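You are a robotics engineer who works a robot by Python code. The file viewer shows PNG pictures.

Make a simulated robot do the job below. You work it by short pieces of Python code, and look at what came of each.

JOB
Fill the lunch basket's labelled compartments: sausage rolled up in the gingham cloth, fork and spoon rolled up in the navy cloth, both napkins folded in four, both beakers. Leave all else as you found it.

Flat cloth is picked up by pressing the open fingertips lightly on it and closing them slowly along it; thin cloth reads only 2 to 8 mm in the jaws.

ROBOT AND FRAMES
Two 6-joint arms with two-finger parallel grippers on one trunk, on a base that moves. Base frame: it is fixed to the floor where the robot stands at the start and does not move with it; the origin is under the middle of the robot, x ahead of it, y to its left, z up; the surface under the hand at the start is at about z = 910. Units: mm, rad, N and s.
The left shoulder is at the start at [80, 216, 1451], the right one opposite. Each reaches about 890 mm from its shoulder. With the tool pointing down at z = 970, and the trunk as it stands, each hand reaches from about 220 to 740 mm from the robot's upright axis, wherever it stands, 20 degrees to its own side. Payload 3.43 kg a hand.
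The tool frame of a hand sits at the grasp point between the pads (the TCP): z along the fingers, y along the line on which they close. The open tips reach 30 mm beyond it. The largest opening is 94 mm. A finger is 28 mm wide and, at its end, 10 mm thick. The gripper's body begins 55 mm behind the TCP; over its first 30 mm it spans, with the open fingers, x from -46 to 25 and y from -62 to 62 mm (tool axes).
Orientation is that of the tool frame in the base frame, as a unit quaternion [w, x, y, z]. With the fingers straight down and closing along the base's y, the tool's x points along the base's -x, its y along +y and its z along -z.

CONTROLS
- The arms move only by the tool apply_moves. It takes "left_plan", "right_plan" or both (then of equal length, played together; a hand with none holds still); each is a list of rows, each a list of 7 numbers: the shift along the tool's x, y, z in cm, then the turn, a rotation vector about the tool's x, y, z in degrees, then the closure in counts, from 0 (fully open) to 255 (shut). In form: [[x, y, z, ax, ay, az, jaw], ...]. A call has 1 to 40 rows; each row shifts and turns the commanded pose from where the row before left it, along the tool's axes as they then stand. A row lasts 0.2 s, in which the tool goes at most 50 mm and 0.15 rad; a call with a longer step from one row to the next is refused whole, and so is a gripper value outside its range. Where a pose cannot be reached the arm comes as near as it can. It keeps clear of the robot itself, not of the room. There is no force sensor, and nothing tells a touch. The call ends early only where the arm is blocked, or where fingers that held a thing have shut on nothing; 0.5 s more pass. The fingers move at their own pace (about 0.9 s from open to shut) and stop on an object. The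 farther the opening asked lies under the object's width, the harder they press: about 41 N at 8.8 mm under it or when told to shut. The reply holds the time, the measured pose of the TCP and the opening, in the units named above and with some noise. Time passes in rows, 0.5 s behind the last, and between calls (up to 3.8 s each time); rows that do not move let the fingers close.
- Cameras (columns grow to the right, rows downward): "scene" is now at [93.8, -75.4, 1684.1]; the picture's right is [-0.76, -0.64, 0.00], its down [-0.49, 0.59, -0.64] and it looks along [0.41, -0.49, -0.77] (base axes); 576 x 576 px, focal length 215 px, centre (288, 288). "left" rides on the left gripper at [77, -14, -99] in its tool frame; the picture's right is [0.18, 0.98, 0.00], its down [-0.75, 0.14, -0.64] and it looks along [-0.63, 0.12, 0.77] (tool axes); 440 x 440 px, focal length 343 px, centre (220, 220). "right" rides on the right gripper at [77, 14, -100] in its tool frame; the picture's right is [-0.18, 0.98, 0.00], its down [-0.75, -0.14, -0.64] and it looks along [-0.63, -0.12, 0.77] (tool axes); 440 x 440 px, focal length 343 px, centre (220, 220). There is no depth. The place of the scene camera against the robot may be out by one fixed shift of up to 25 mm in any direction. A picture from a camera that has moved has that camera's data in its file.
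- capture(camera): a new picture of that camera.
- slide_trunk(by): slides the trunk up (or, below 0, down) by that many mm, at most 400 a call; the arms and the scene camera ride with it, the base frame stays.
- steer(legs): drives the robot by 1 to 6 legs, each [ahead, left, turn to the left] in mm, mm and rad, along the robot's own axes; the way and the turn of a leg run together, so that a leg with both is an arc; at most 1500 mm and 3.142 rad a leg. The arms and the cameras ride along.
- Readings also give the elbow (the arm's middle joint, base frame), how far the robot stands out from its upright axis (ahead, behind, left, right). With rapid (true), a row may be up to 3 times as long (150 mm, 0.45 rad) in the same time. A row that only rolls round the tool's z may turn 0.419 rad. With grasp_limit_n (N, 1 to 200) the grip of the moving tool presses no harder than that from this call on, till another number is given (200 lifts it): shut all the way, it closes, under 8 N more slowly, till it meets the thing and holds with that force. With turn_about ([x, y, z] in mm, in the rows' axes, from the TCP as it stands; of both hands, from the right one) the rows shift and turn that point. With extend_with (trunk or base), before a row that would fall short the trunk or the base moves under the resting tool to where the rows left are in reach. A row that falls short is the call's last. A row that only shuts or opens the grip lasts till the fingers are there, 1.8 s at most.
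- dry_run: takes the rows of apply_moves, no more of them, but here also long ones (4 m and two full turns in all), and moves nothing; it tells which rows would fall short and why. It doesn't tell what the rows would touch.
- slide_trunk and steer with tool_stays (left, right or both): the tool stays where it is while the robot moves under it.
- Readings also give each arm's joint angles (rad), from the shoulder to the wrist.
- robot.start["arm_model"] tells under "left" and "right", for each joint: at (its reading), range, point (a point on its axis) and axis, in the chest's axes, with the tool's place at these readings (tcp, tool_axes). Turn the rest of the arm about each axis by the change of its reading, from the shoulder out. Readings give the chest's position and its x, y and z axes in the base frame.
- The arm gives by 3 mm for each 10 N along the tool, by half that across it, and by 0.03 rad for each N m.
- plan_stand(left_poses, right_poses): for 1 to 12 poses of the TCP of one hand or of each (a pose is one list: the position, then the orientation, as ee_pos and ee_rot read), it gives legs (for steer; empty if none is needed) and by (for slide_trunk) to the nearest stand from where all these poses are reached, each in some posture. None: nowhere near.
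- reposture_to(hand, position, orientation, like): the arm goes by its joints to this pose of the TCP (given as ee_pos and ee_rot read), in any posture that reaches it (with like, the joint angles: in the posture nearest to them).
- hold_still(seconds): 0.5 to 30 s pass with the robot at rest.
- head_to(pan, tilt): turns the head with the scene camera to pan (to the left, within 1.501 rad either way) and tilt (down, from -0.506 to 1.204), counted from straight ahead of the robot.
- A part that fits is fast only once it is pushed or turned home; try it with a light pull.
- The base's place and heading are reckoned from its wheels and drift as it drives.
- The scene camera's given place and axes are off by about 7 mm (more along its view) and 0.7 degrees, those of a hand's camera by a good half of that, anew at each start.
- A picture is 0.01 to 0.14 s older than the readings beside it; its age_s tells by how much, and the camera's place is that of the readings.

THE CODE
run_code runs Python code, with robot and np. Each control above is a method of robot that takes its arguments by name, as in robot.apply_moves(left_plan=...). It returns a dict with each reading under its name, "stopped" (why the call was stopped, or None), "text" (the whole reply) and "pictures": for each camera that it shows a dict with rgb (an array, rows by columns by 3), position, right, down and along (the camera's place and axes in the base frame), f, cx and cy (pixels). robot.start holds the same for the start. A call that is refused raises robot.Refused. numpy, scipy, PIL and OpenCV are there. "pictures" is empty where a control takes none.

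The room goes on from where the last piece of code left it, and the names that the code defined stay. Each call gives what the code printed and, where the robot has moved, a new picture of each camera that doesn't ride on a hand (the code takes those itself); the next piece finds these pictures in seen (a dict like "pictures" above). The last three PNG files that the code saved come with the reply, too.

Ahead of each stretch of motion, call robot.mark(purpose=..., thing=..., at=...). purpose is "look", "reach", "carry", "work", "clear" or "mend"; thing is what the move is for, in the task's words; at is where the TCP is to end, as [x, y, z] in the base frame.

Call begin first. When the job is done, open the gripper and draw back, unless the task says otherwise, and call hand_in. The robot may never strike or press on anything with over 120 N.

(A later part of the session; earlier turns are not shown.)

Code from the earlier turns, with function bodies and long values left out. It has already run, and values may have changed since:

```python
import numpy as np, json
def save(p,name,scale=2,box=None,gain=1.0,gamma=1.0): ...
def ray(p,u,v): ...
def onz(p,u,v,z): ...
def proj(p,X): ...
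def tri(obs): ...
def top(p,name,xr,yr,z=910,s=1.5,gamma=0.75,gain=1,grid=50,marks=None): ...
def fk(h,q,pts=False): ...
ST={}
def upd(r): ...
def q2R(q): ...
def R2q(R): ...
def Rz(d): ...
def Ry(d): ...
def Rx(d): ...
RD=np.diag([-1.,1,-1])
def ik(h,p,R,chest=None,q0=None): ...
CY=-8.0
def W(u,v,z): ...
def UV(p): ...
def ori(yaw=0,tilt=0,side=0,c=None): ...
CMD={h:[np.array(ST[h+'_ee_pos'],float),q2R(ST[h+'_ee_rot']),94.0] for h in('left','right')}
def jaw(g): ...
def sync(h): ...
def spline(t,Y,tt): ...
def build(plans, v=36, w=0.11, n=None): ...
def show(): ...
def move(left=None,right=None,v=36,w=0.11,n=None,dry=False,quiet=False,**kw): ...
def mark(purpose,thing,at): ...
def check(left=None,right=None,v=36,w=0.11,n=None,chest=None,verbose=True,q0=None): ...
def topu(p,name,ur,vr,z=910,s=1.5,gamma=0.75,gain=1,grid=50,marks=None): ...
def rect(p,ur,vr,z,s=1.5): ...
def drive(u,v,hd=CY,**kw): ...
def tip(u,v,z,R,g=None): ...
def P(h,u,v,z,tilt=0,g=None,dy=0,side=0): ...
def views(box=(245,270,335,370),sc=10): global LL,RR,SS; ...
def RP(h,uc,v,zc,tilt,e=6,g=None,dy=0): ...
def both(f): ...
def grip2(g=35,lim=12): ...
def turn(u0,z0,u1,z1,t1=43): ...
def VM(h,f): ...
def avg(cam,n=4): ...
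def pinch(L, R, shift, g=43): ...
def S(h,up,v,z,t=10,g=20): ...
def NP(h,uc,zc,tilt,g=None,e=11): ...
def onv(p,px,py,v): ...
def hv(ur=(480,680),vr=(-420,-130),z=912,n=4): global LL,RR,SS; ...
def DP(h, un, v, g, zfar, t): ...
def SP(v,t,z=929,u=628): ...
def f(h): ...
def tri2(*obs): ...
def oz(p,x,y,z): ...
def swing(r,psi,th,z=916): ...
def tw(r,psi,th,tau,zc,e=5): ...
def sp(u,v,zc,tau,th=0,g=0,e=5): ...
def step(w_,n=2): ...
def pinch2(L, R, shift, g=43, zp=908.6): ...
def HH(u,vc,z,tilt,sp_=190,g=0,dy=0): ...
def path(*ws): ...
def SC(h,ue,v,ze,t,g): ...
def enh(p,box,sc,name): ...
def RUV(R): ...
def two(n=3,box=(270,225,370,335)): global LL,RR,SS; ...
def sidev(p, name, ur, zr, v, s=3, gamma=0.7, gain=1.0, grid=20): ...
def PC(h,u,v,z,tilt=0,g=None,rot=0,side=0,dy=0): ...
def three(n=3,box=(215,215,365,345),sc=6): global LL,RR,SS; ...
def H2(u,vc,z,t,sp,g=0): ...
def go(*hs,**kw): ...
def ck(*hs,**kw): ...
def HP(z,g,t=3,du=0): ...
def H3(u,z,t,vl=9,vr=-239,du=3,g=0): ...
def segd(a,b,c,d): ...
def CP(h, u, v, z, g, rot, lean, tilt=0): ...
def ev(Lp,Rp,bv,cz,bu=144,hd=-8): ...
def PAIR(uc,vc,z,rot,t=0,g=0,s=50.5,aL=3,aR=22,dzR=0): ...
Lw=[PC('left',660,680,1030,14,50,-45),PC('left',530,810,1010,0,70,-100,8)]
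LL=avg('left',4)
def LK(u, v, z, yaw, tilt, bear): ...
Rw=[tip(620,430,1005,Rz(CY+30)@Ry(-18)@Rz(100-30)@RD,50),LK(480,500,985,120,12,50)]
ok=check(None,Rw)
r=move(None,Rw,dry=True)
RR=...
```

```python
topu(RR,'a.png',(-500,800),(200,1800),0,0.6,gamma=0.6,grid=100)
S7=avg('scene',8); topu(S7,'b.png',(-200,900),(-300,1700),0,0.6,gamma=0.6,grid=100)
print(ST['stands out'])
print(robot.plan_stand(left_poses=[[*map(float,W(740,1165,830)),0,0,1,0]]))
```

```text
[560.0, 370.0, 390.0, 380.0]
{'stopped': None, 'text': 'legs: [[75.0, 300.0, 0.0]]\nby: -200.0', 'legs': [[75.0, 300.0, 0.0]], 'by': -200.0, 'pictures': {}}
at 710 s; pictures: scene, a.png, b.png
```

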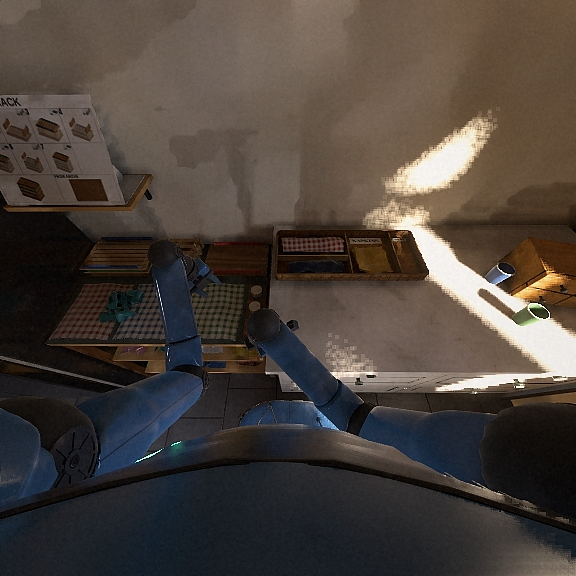

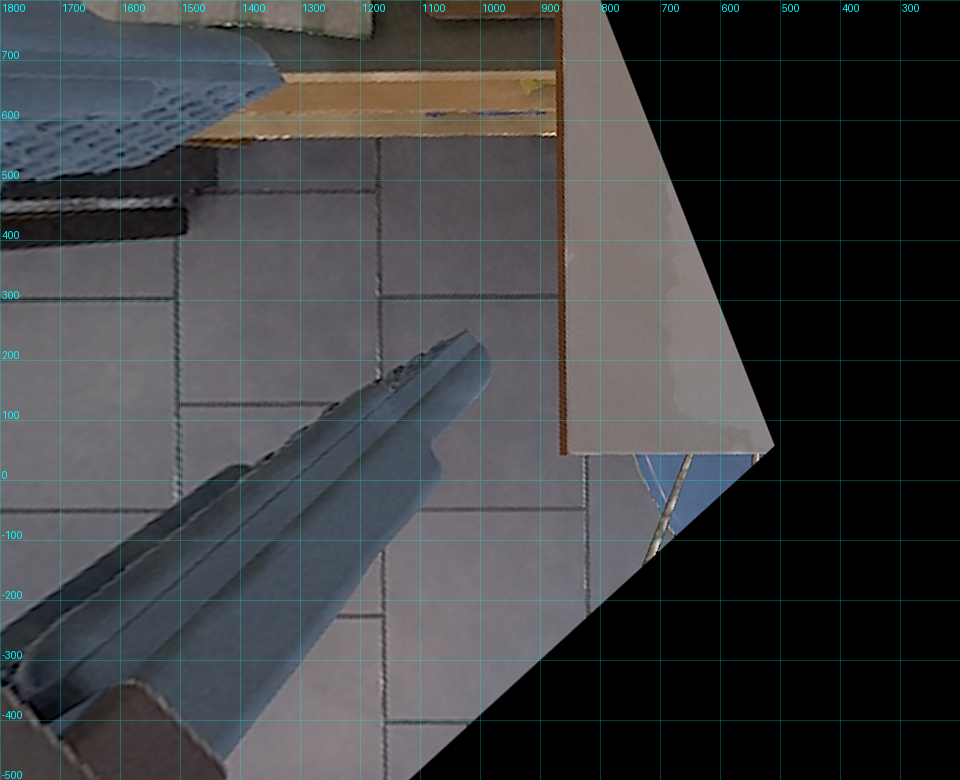

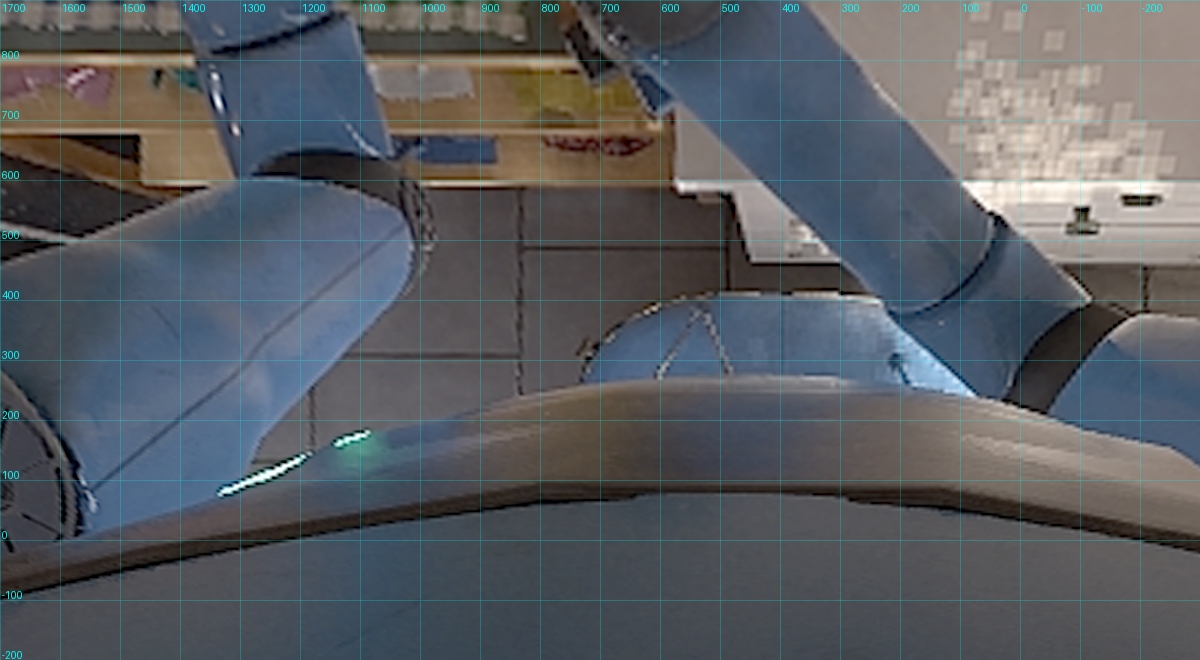

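```python
Rw=[LK(425,575,975,135,10,60)]
ok=check(None,Rw)
print(ev(CMD['left'],Rw[-1],406,1450))
r=move(None,Rw,dry=True)
if ok and 'every row' in r['text']:
    mark('look','the thing that stands in the base\'s way',Rw[-1][0])
    move(None,Rw,v=36,w=0.12)
    RR=avg('right',4); save(RR,'a.png',2.4,gamma=0.7)
    topu(RR,'b.png',(-500,800),(200,1800),0,0.6,gamma=0.6,grid=100)
    print(UV(RR['position']),UV(np.array(RR['along'])))
```

```text
right 3 rows; bad [] [] qmin [-1.09  0.06  0.    1.88 -0.01 -1.88 -1.27] qmax [-0.88  0.15  0.    2.03 -0.   -1.86 -1.22] maxstep 0.09 elbow zmin 1091
(array([0.1, 0. ]), array([141., 111., 279., 268.]), array([ 0.23,  0.24,  0.  ,  1.93,  0.23, -2.01, -2.45]), array([-1.09,  0.16,  0.  ,  1.88, -0.01, -1.86, -1.27]))
3 rows; right hand would fall short: row 2, 3 (row 2: the arm would meet the robot's body; short by 18.0 mm and 0.052 rad; no clear posture reaches the last pose from here; it does with the base 0.0 mm ahead and 100.0 to the left; it does with the tool turned by [0.035, 0.262, 0.035] rad about the base axes; with extend_with the robot looks for a place from which the rows are in reach)
at 710 s; pictures: scene
```

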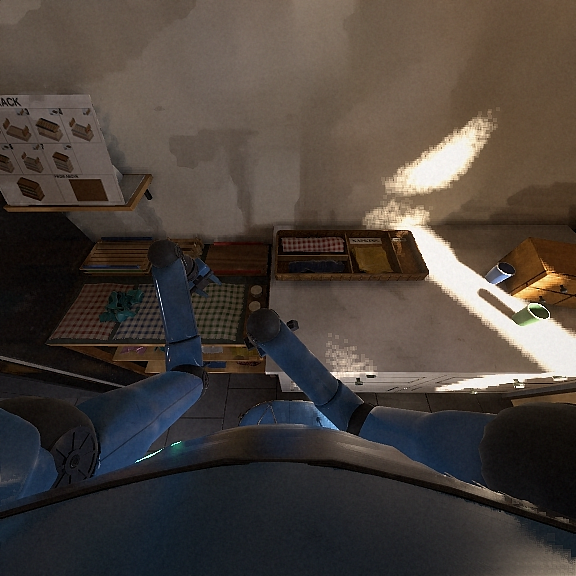

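```python
for cand in [(500,565,980,130,10,55),(510,560,980,130,8,52),(500,550,975,130,6,52)]:
    Rw=[LK(*cand)]
    r=move(None,Rw,dry=True); print(ev(CMD['left'],Rw[-1],406,1450)[1])
    if 'every row' in r['text']:
        mark('look','the thing that stands in the base\'s way',Rw[-1][0])
        move(None,Rw,v=36,w=0.12)
        RR=avg('right',4); save(RR,'a.png',2.4,gamma=0.7)
        topu(RR,'b.png',(-500,800),(200,1800),0,0.6,gamma=0.6,grid=100)
        print(UV(RR['position']),UV(np.array(RR['along'])))
        break
```

```text
2 rows; every row is in reach
[153. 139. 232. 214.]
2 rows t= 710.9
left uvz [ 658.3  680.1 1057.9] err [-0.2 -0.5  0.4] rot err [-0.1 -0.  -0. ] gap 50.0 q [ 0.23  0.24  0.    1.93  0.23 -2.01 -2.45]
right uvz [ 497.   559.2 1009.5] err [-0.  -1.5 -0. ] rot err [-0.1  0.   0.1] gap 50.0 q [-0.93  0.24  0.    1.78  0.   -1.85 -1.34]
[ 528.53255434  476.43828403 1102.08477892] [-0.24350498  0.66417436 -0.7069    ]
at 711 s; pictures: scene, a.png, b.png
```

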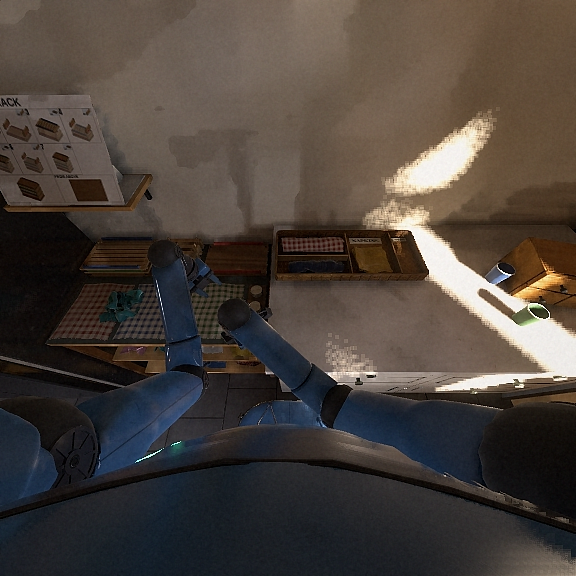

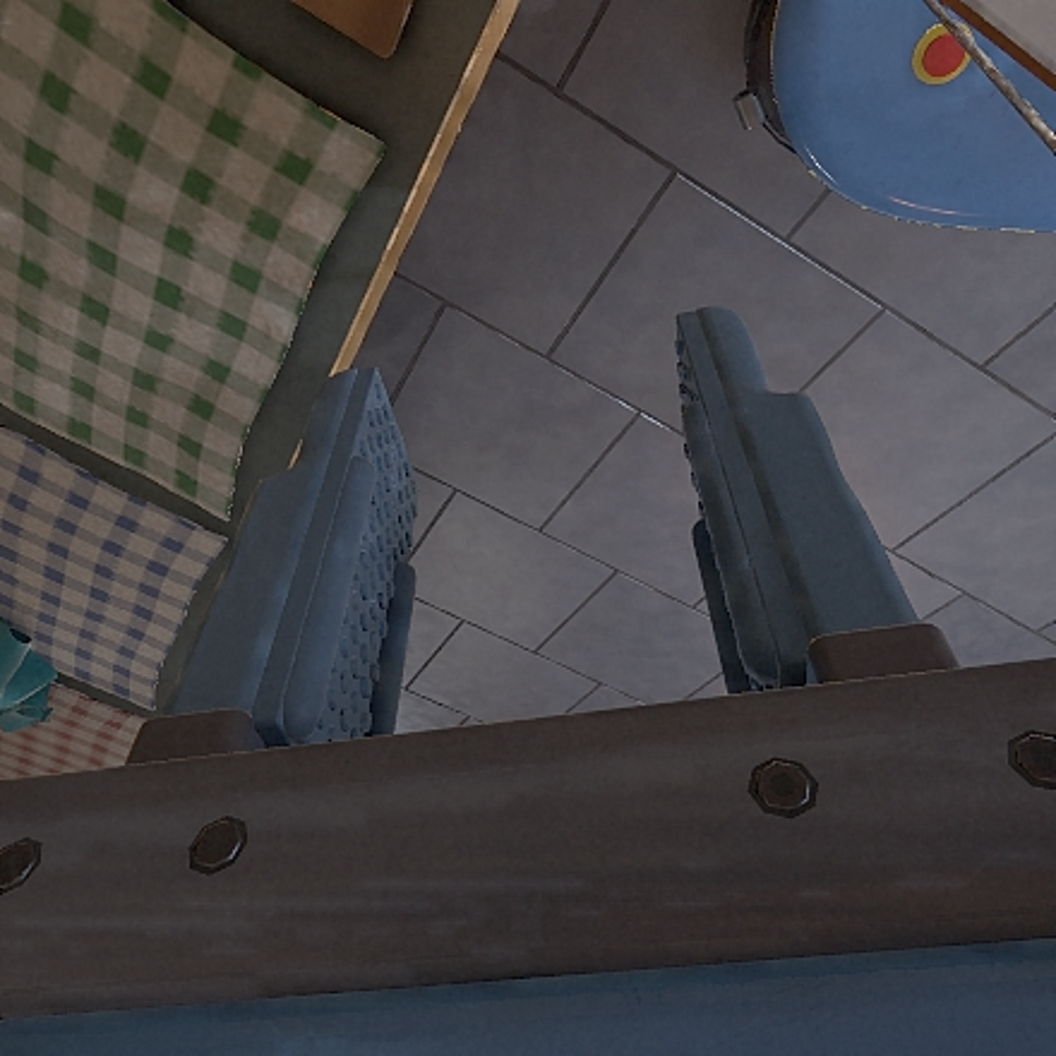

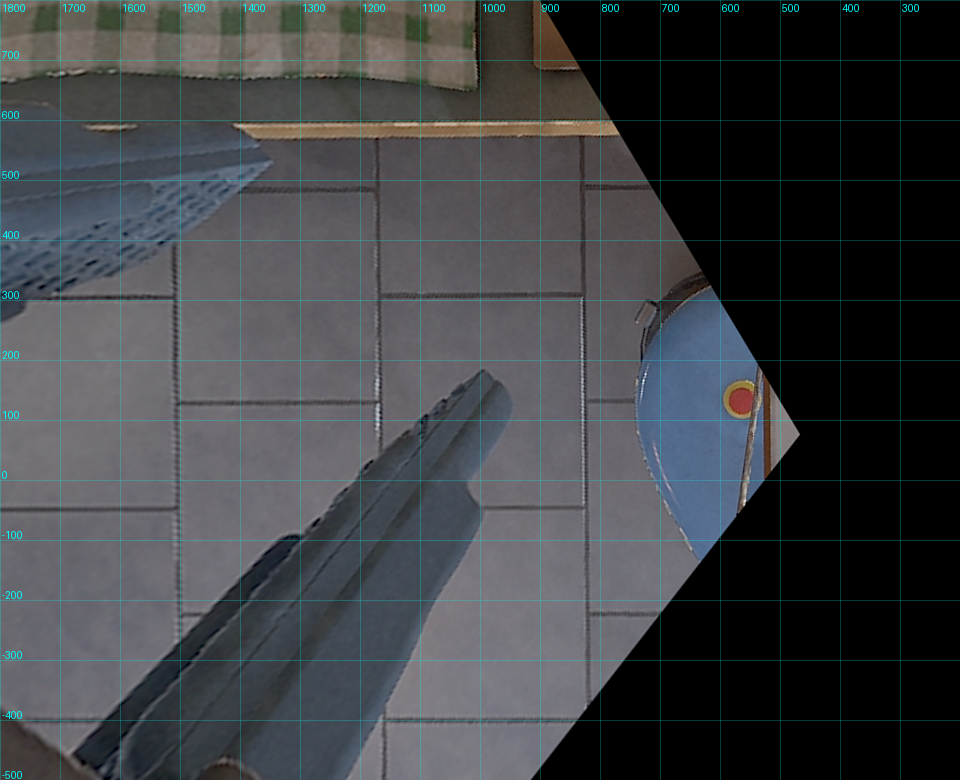

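```python
mark('reach','second napkin (teal heap on the side table)',W(740,1165,850))
r=robot.steer(legs=[[-40,30,0],[0,470,0]]); upd(r)
print(r['stopped'])
r=robot.hold_still(seconds=0.5); upd(r); sync('left'); sync('right'); show()
print(UV([*ST['robot x, y, heading'][:2],0]),np.degrees(ST['robot x, y, heading'][2]))
S6=avg('scene',8); LL=avg('left',4)
save(S6,'a.png',2,gamma=0.7); save(LL,'b.png',2.4,gamma=0.6)
```

```text
None
left uvz [ 617.2 1189.3 1057.7] err [0. 0. 0.] rot err [0. 0. 0.] gap 50.0 q [ 0.23  0.24  0.    1.93  0.23 -2.01 -2.44]
right uvz [ 455.9 1067.7 1009.2] err [0. 0. 0.] rot err [0. 0. 0.] gap 50.0 q [-0.93  0.24  0.    1.78  0.   -1.85 -1.34]
[102.0283983  912.27783374   0.        ] -7.964113352318444
at 716 s; pictures: scene, a.png, b.png
```

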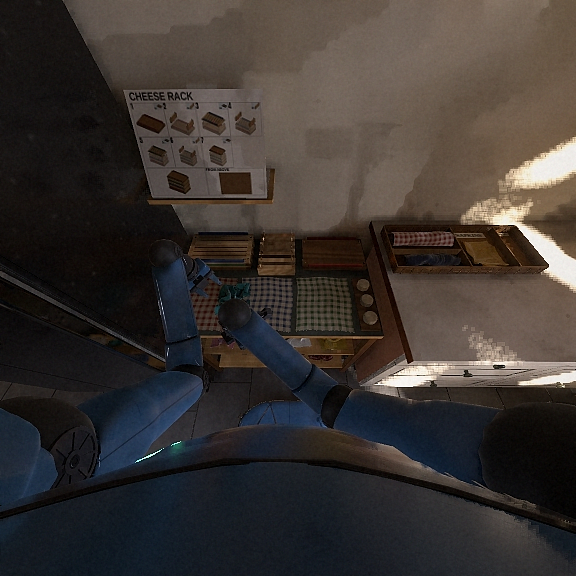

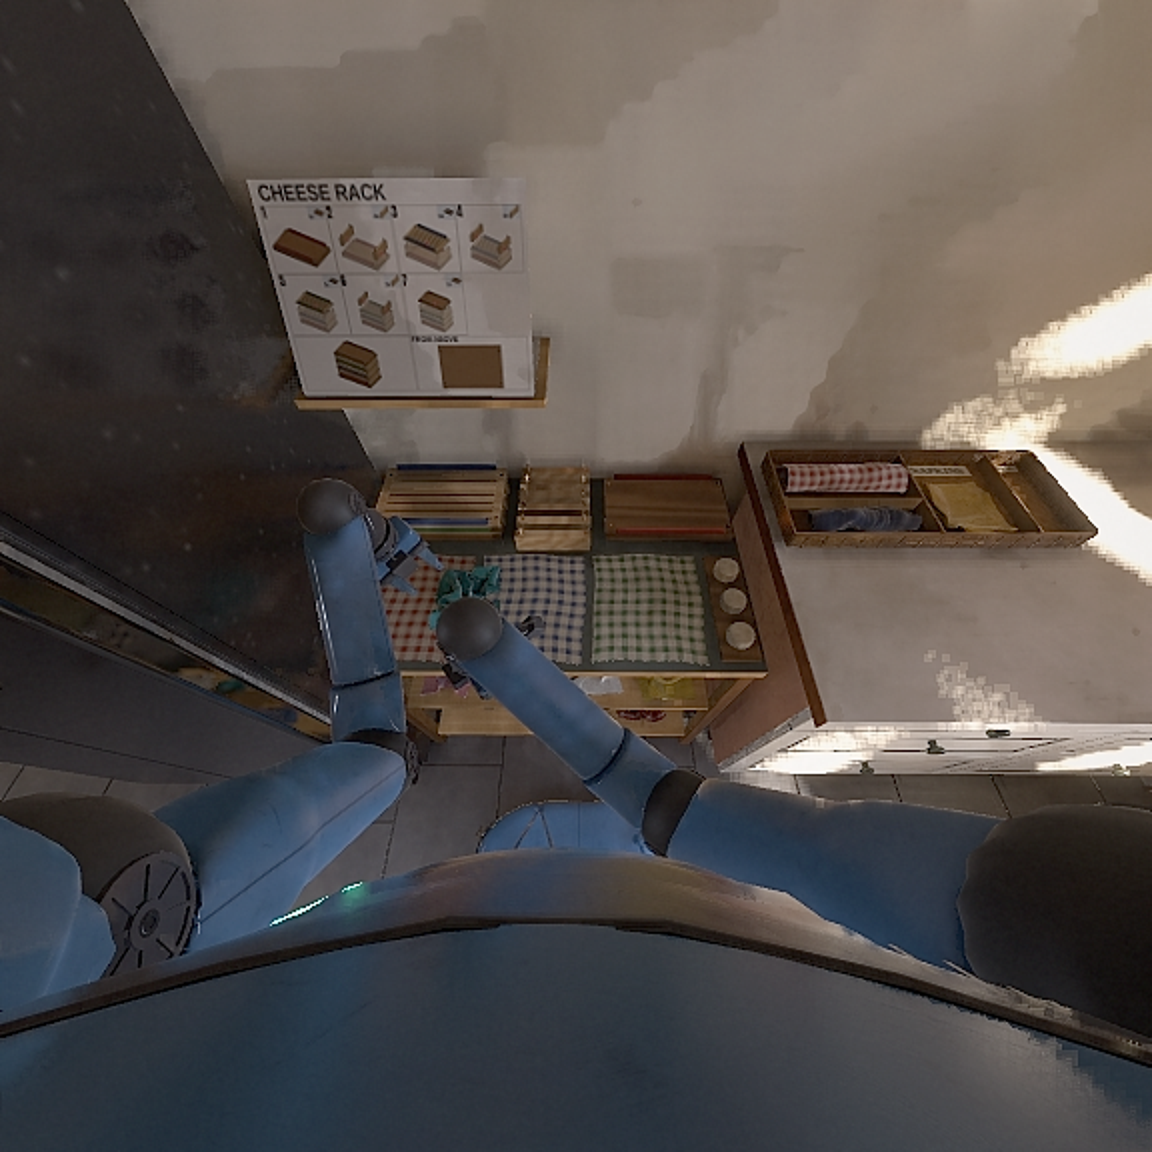

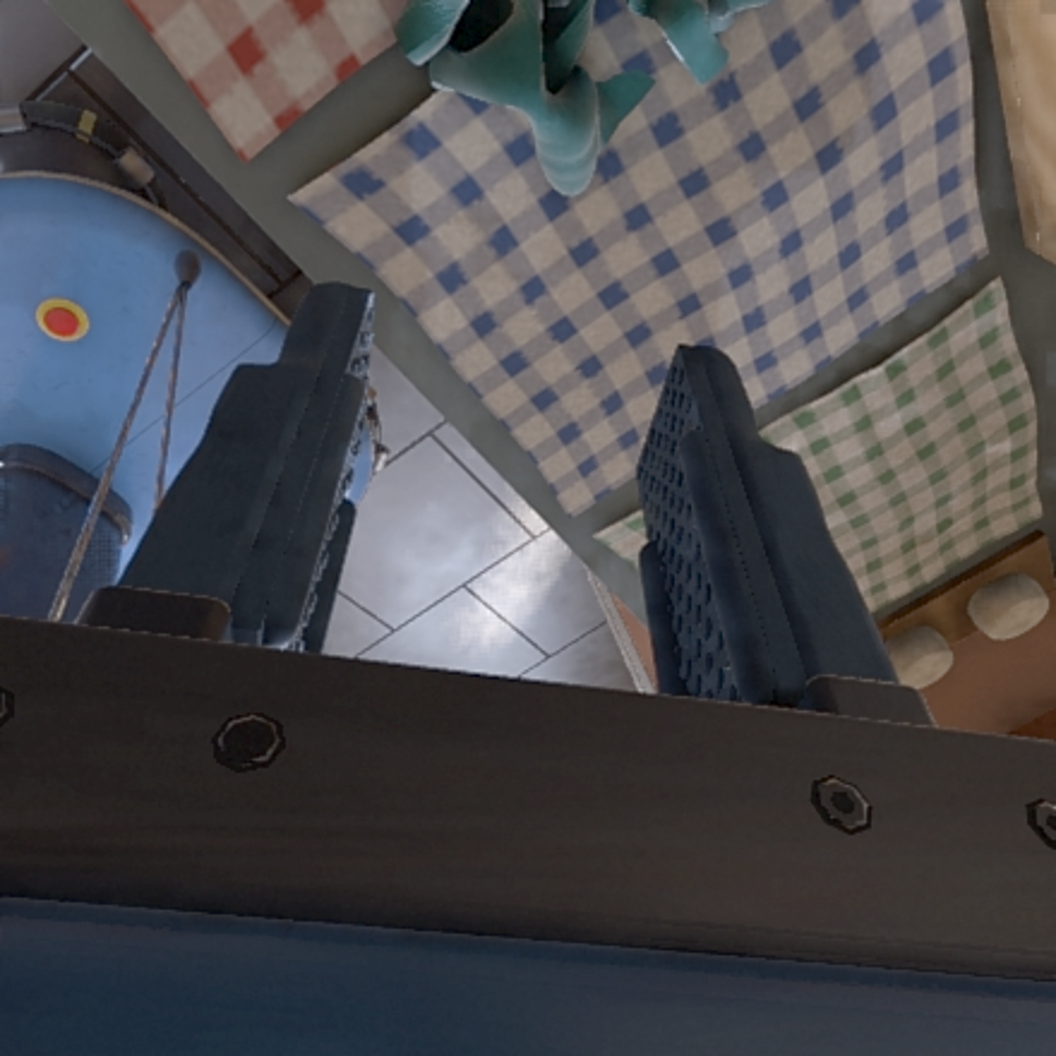

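```python
Lw=[P('left',725,1225,925,6,60)]
Rw=[P('right',560,800,1000,12,60)]
ok=check(Lw,Rw)
if ok:
    mark('reach','second napkin (teal heap on the side table)',Lw[0][0])
    move(Lw,Rw,v=40,w=0.13)
    LL=avg('left',6); S7=avg('scene',6)
    save(LL,'a.png',2.6,gamma=0.6)
```

```text
left 8 rows; bad [] [] qmin [ 0.18  0.24  0.    1.21  0.02 -2.01 -2.45] qmax [ 0.23  0.5   0.    1.93  0.23 -1.61 -1.75] maxstep 0.12 elbow zmin 1108
right 8 rows; bad [] [] qmin [-0.93  0.05  0.    1.78 -0.07 -1.94 -1.34] qmax [-0.3   0.24  0.    2.09  0.01 -1.85 -1.29] maxstep 0.11 elbow zmin 1090
8 rows t= 717.6
left uvz [ 721.9 1224.1  954.5] err [ 0.  -0.9 -0.3] rot err [ 0.   0.2 -0. ] gap 59.9 q [ 0.18  0.5   0.    1.21  0.02 -1.61 -1.75]
right uvz [ 554.   799.5 1029.9] err [ 0.3 -0.5  0.6] rot err [-0.   0.2  0. ] gap 59.2 q [-0.3   0.05  0.    2.09 -0.06 -1.94 -1.3 ]
at 718 s; pictures: scene, a.png
```

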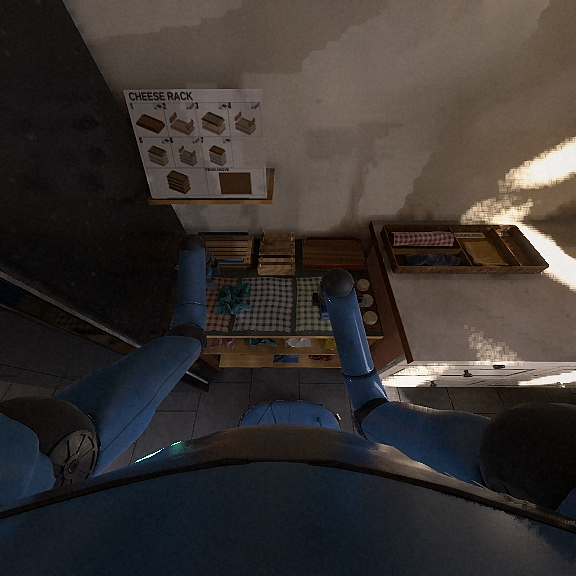

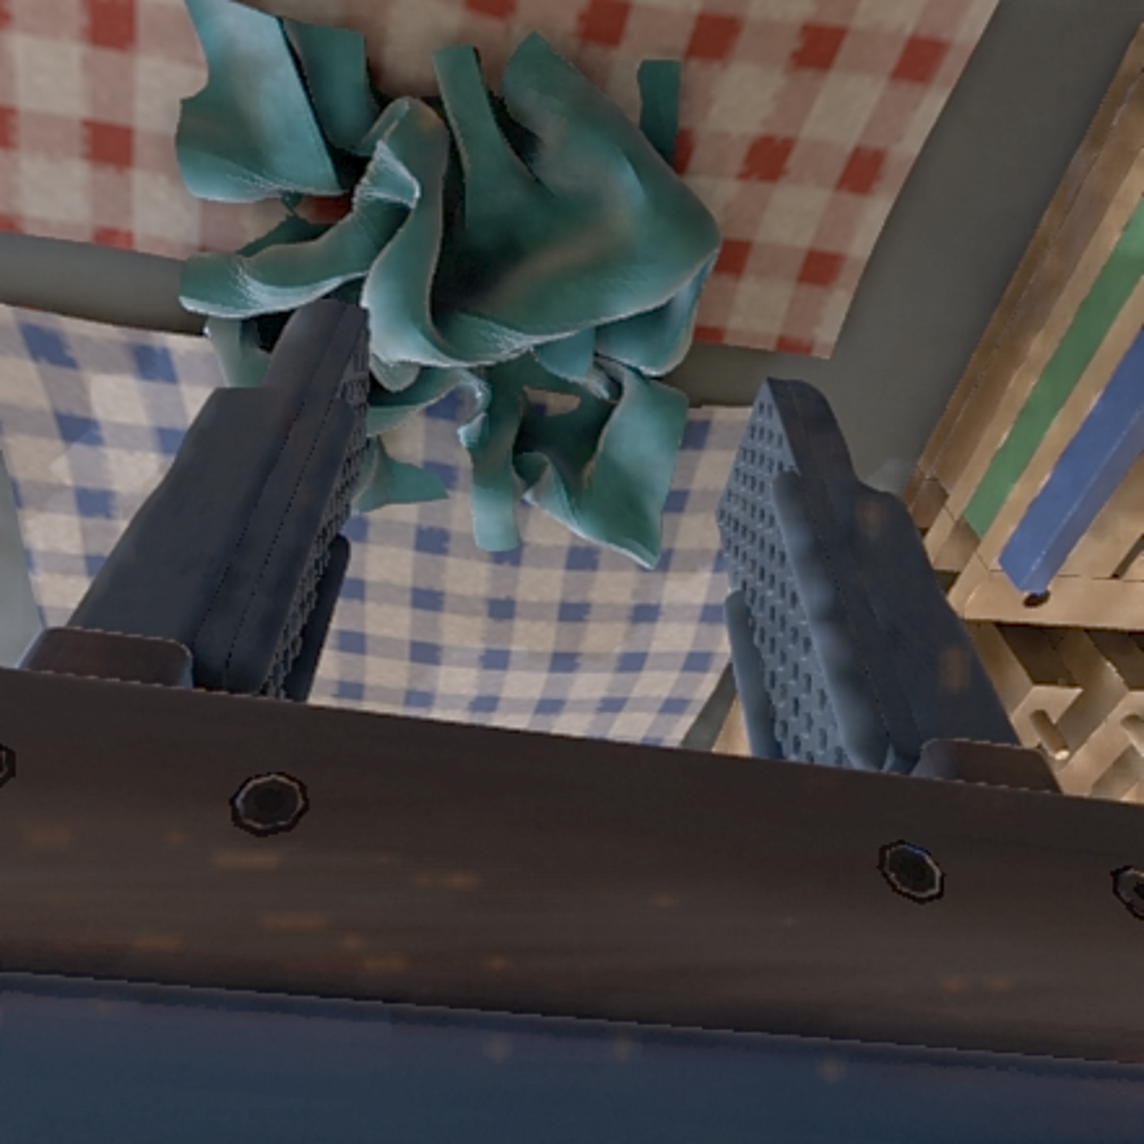

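```python
LT1=avg('left',12); S7=avg('scene',12)
save(LT1,'a.png',4.6,box=(55,0,295,235),gamma=0.55,gain=1.3)
topu(S7,'b.png',(620,860),(1040,1300),790,4,gamma=0.5,gain=1.5,grid=20)
topu(LT1,'c.png',(620,860),(1040,1300),790,4,gamma=0.55,gain=1.3,grid=20)
print(UV(LT1['position']))
```

```text
[ 700.10334279 1298.34971738 1052.8513596 ]
at 718 s; pictures: a.png, b.png, c.png
```

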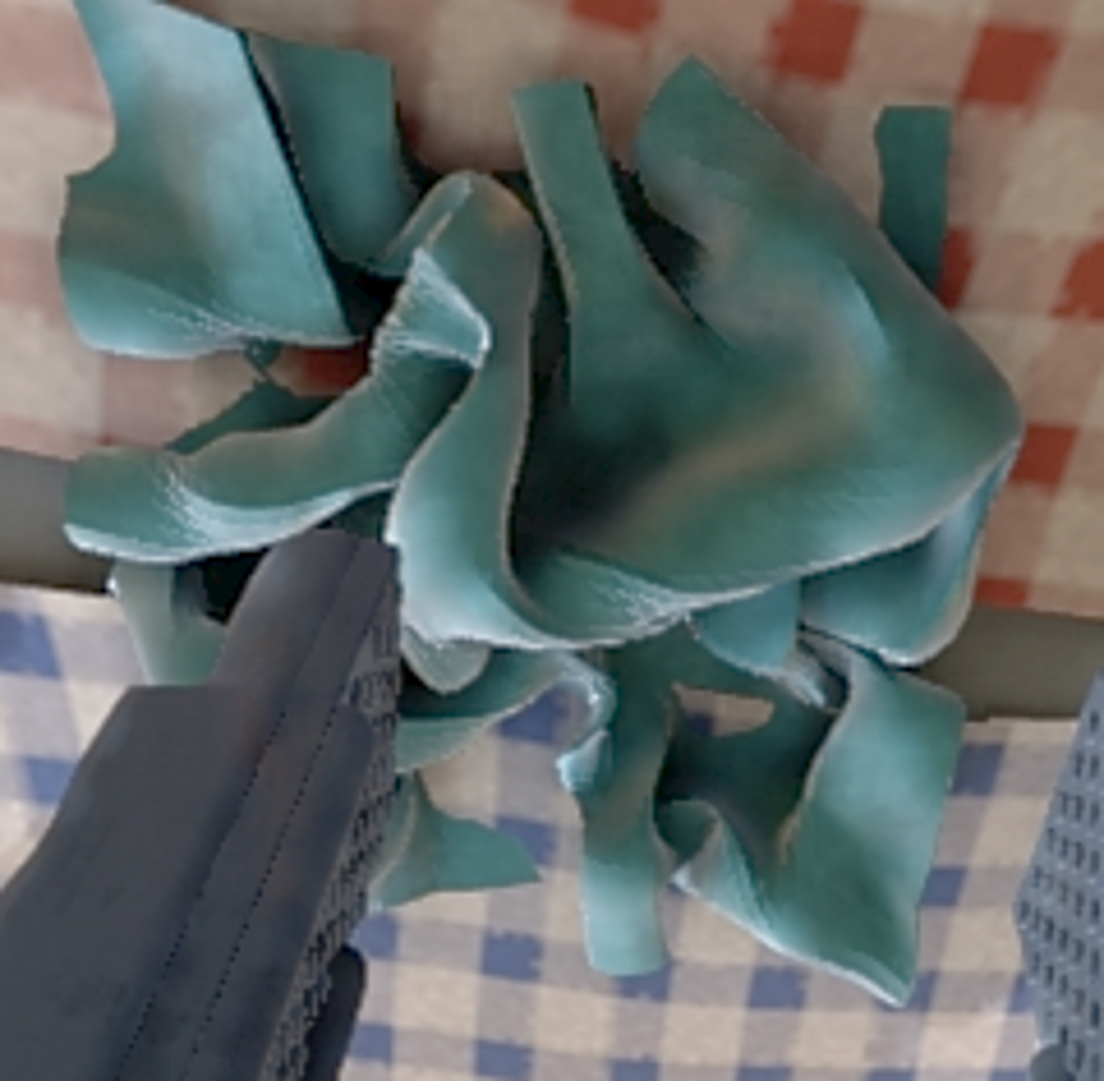

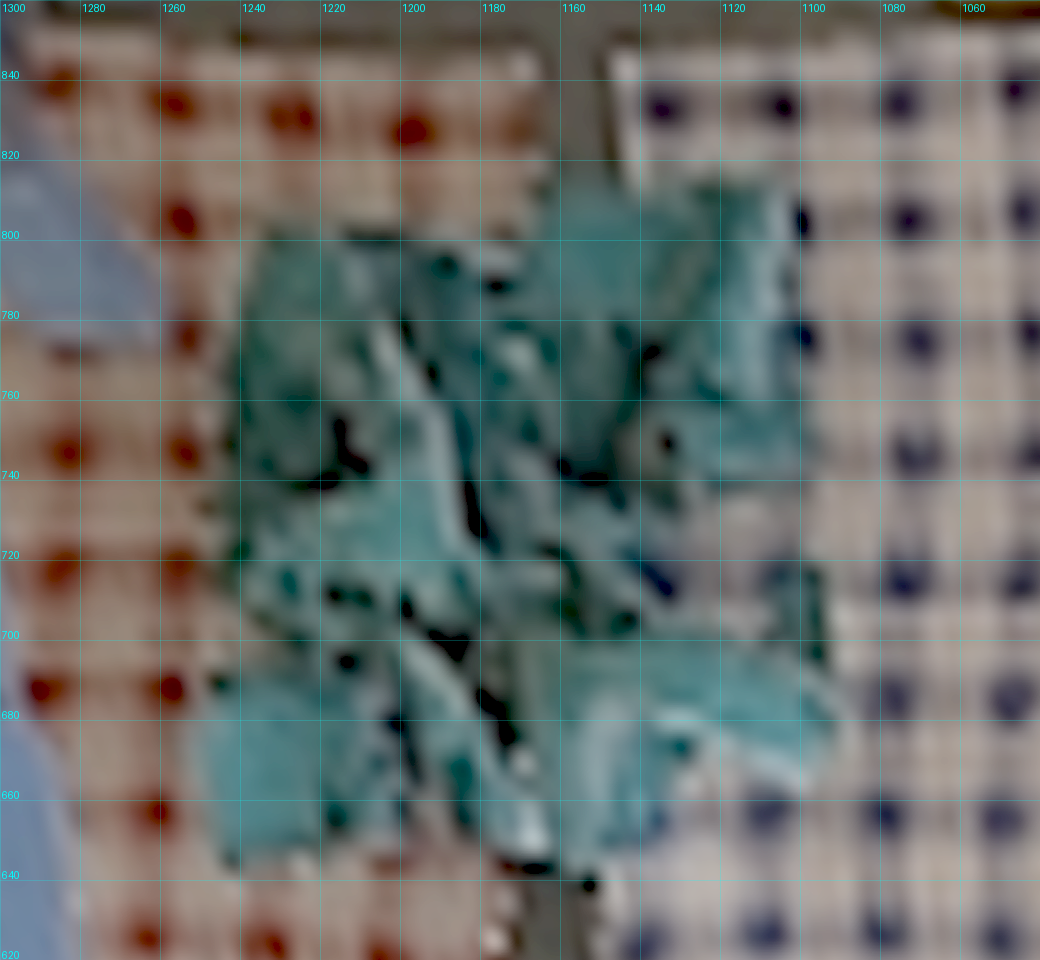

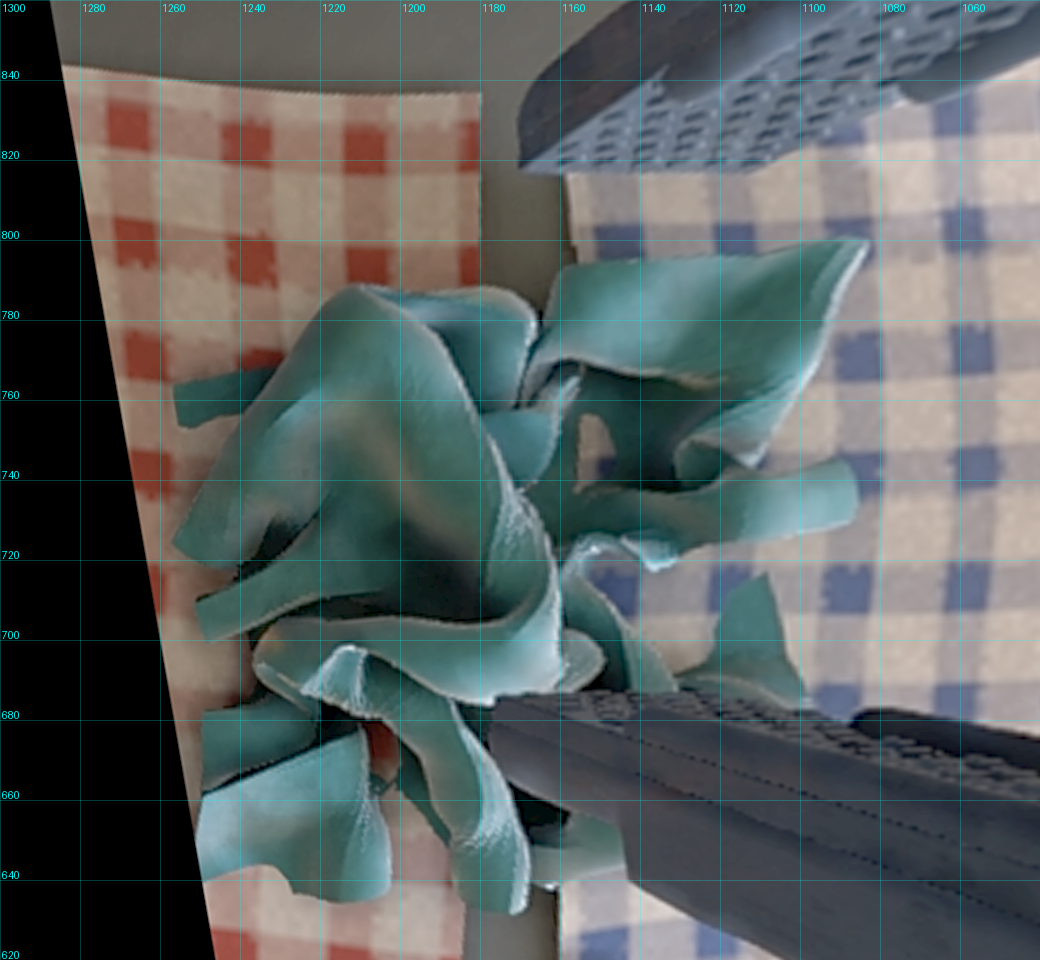

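```python
Lw=[P('left',700,1262,868,3,64)]
ok=check(Lw,None)
if ok:
    mark('reach','second napkin (a corner)',Lw[0][0])
    move(Lw,None,v=30)
    LT2=avg('left',12)
    save(LT2,'a.png',2.6,gamma=0.55,gain=1.2)
    topu(LT2,'b.png',(600,840),(1080,1320),790,4,gamma=0.55,gain=1.3,grid=20)
```

```text
left 2 rows; bad [] [] qmin [ 0.18  0.5   0.    1.04  0.01 -1.61 -1.83] qmax [ 0.25  0.5   0.    1.21  0.02 -1.49 -1.75] maxstep 0.09 elbow zmin 1149
3 rows t= 718.8
left uvz [ 698.2 1261.7  898.2] err [-0.2 -0.3  0.2] rot err [-0.1  0.1 -0.1] gap 64.0 q [ 0.26  0.5   0.    1.04  0.02 -1.49 -1.83]
right uvz [ 553.9  799.8 1029.7] err [ 0.1 -0.2  0.4] rot err [ 0.   0.1 -0.1] gap 59.2 q [-0.3   0.05  0.    2.09 -0.07 -1.94 -1.3 ]
at 719 s; pictures: scene, a.png, b.png
```

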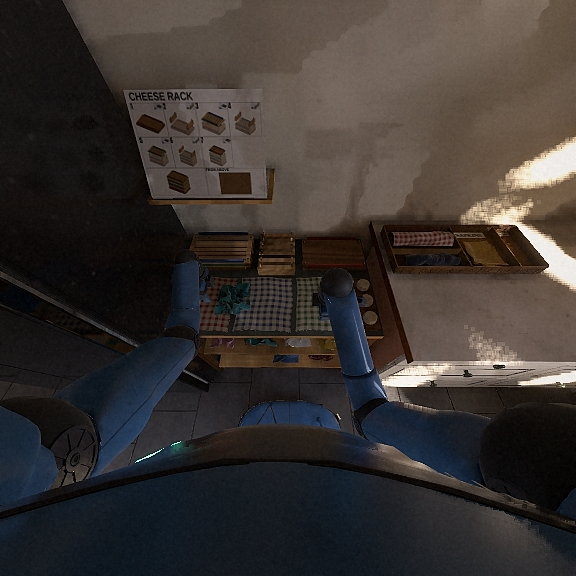

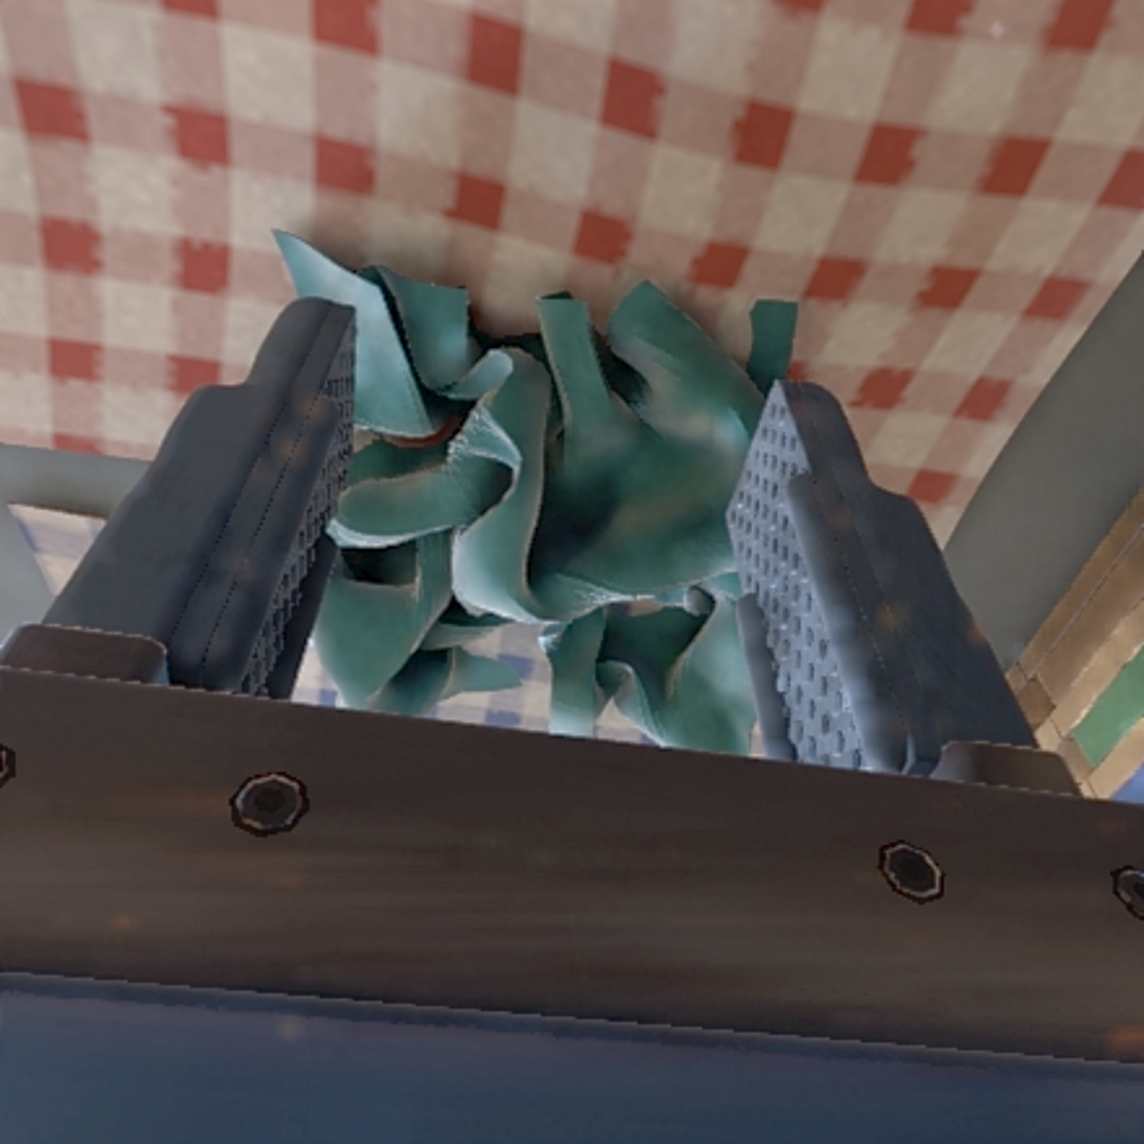

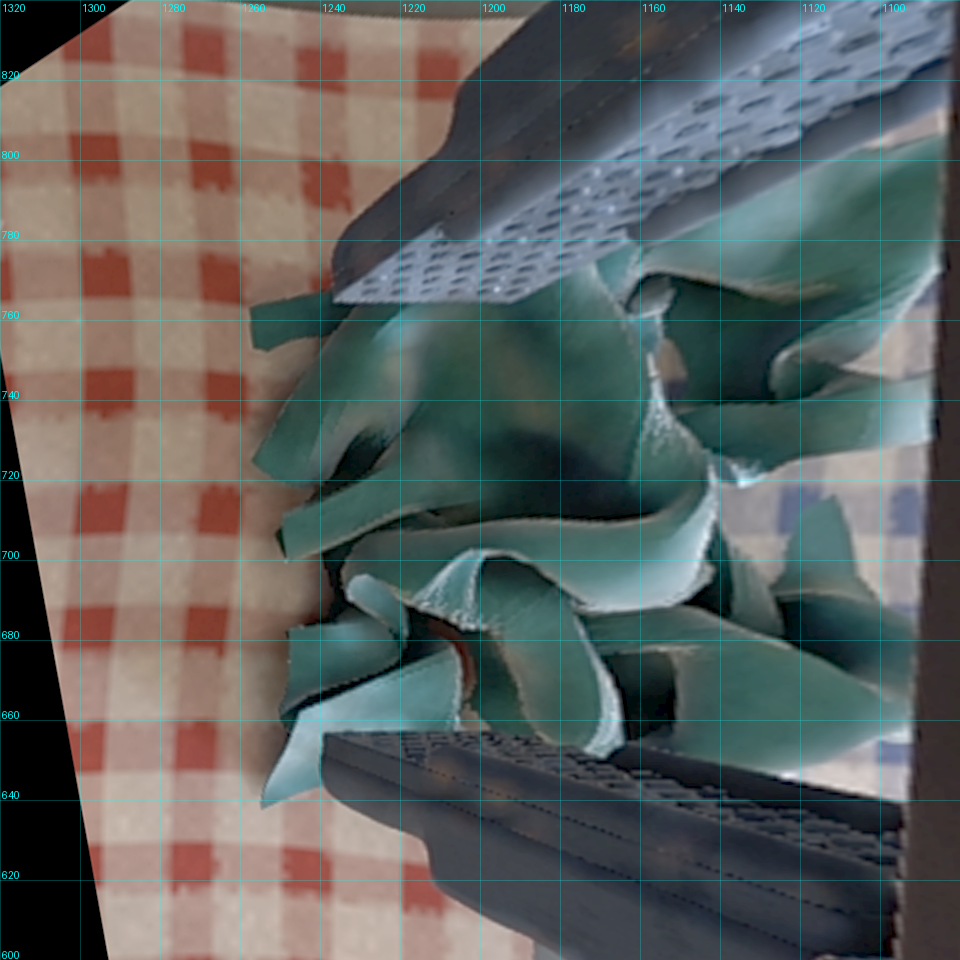

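```python
f1=lambda x,y:(LT1,55+x/4.6,y/4.6); f2=lambda x,y:(LT2,x/2.6,y/2.6)
print('flap ridge left',tri2(f1(243,33),f2(378,285)))
print('flap ridge right',tri2(f1(352,340),f2(432,433)))
print('lower flap',tri2(f1(391,60),f2(467,290)))
print('T3',tri2(f1(695,57),f2(647,280)))
print('T4',tri2(f1(948,107),f2(797,302)))
print('strip',tri2(f1(514,93),f2(538,299)))
print('peak',tri2(f1(488,350),f2(519,463)))
print('towel sq',tri2((LT1,919/2.6,60/2.6),(LT2,950/2.6,288/2.6)),tri2((LT1,603/2.6,20/2.6),(LT2,718/2.6,265/2.6)))
print('blue towel corner',tri2((LT2,8/2.6,504/2.6),(LT1,0,305/2.6)))
for z in (780,790,800): print(oz(LT2,273/2.6,229/2.6,z))
```

```text
flap ridge left (array([ 663.5, 1251.9,  804.3]), array([0.3, 0.3]))
flap ridge right (array([ 678.1, 1212.9,  799.7]), array([0.2, 0.2]))
lower flap (array([ 682.6, 1250.7,  797.3]), array([0.1, 0.1]))
T3 (array([ 724.8, 1257. ,  789.9]), array([0.1, 0.1]))
T4 (array([ 763.9, 1256.6,  787.1]), array([0.1, 0.1]))
strip (array([ 699.7, 1248.2,  790.2]), array([0.2, 0.2]))
peak (array([ 698.8, 1222.2,  822.8]), array([0.1, 0.1]))
towel sq (array([ 827. , 1261.6,  765.3]), array([12.6, 12.6])) (array([ 741.9, 1262. ,  786. ]), array([0., 0.]))
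blue towel corner (array([ 571.8, 1162.9,  787.3]), array([8.2, 8.2]))
[ 635.9 1250.9  780. ]
[ 638.  1254.8  790. ]
[ 640.1 1258.8  800. ]
at 719 s; pictures: none, as the robot has not moved
```

```python
Lw=[P('left',651,1243,825,0,42),P('left',651,1243,788,0,42)]
ok=check(Lw,None)
r=move(Lw,None,dry=True)
if 'every row' in r['text']:
    mark('reach','second napkin (a corner)',Lw[-1][0])
    move(Lw,None,v=[28,12])
    LL=avg('left',6); save(LL,'a.png',2.4,gamma=0.55,gain=1.2)
```

```text
left 4 rows; bad [] [] qmin [ 0.24  0.38  0.    0.9   0.   -1.5  -1.83] qmax [ 0.25  0.5   0.    1.09  0.01 -1.33 -1.81] maxstep 0.1 elbow zmin 1128
4 rows; every row is in reach
7 rows t= 720.7
left uvz [ 652.  1242.   821.4] err [ 1.  -1.   3.4] rot err [-0.1 -0.4 -0.1] gap 42.2 q [ 0.24  0.42  0.    0.92  0.   -1.34 -1.81]
right uvz [ 553.3  799.2 1029.8] err [-0.5 -0.8  0.5] rot err [ 0.   0.1 -0.1] gap 59.2 q [-0.3   0.05  0.    2.09 -0.07 -1.94 -1.3 ]
at 721 s; pictures: scene, a.png
```

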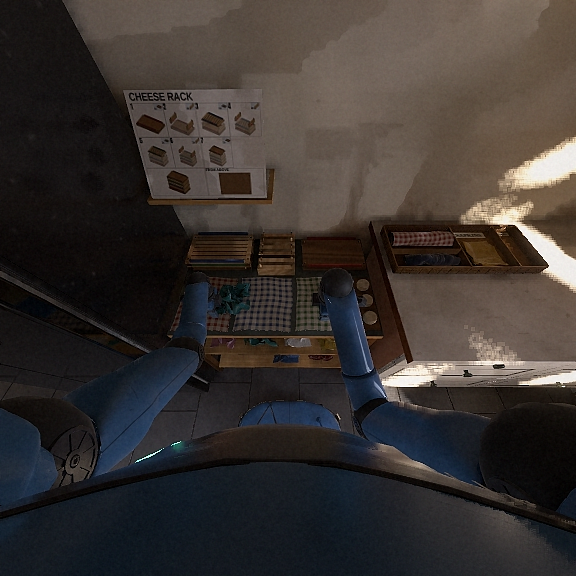

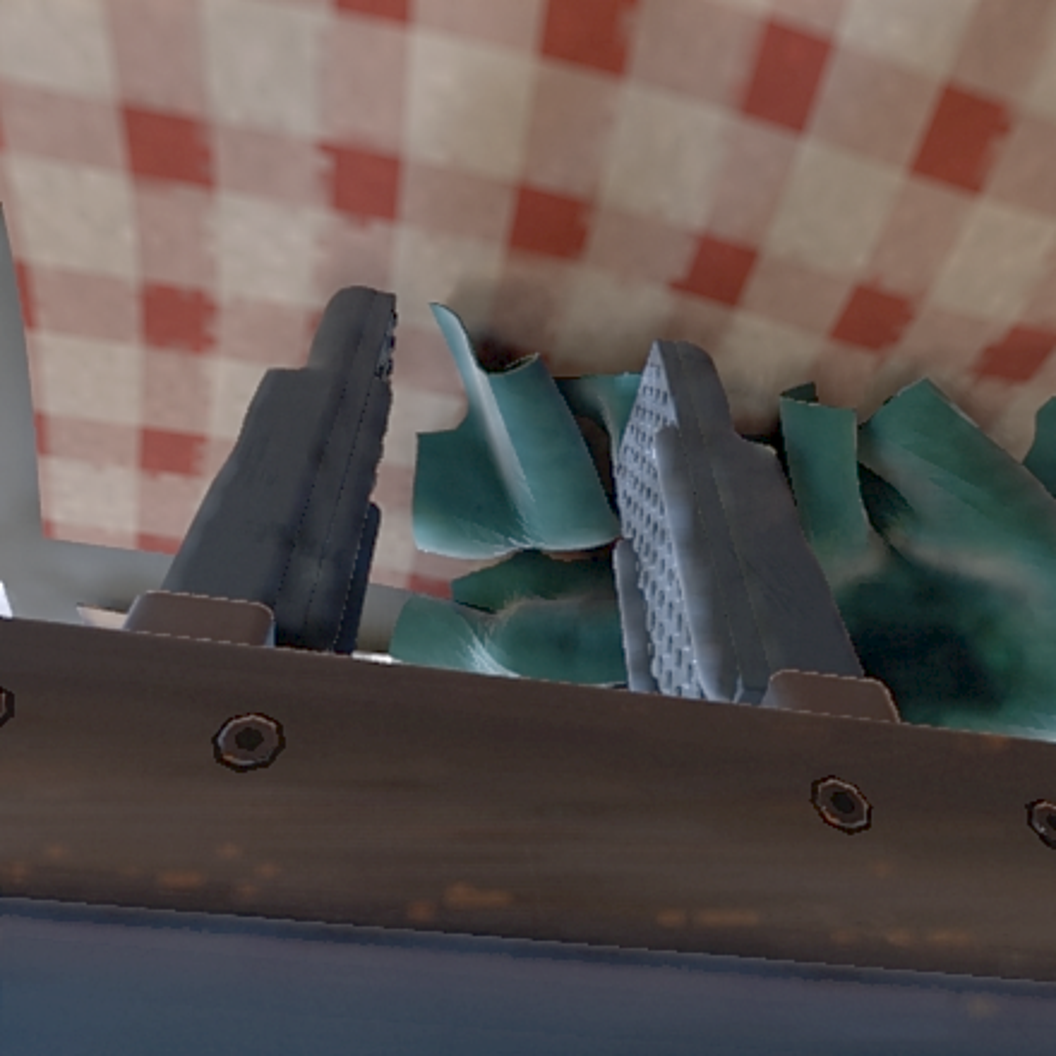

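```python
print(np.array(proj(LL,W(663.5,1251.9,804.3)))*2.4,np.array(proj(LL,W(678.1,1212.9,799.7)))*2.4)
Lw=[P('left',652,1242,792,0,42),P('left',654,1242,792,0,0),P('left',654,1242,792,0,0)]
move(Lw,None,n=[1,6,1],grasp_limit_n=20)
LL=avg('left',6); save(LL,'a.png',2.4,gamma=0.55,gain=1.2)
```

```text
[596.40160069 384.66441415] [620.34186613 554.55329519]
8 rows t= 724.9
left uvz [ 652.9 1241.   822. ] err [-1.1 -1.   0. ] rot err [-0.1  0.1 -0.1] gap 1.9 q [ 0.23  0.42  0.    0.92  0.   -1.34 -1.81]
right uvz [ 553.7  800.1 1029.8] err [-0.   0.1  0.5] rot err [ 0.   0.1 -0.1] gap 59.2 q [-0.3   0.05  0.    2.09 -0.07 -1.94 -1.3 ]
at 725 s; pictures: scene, a.png
```

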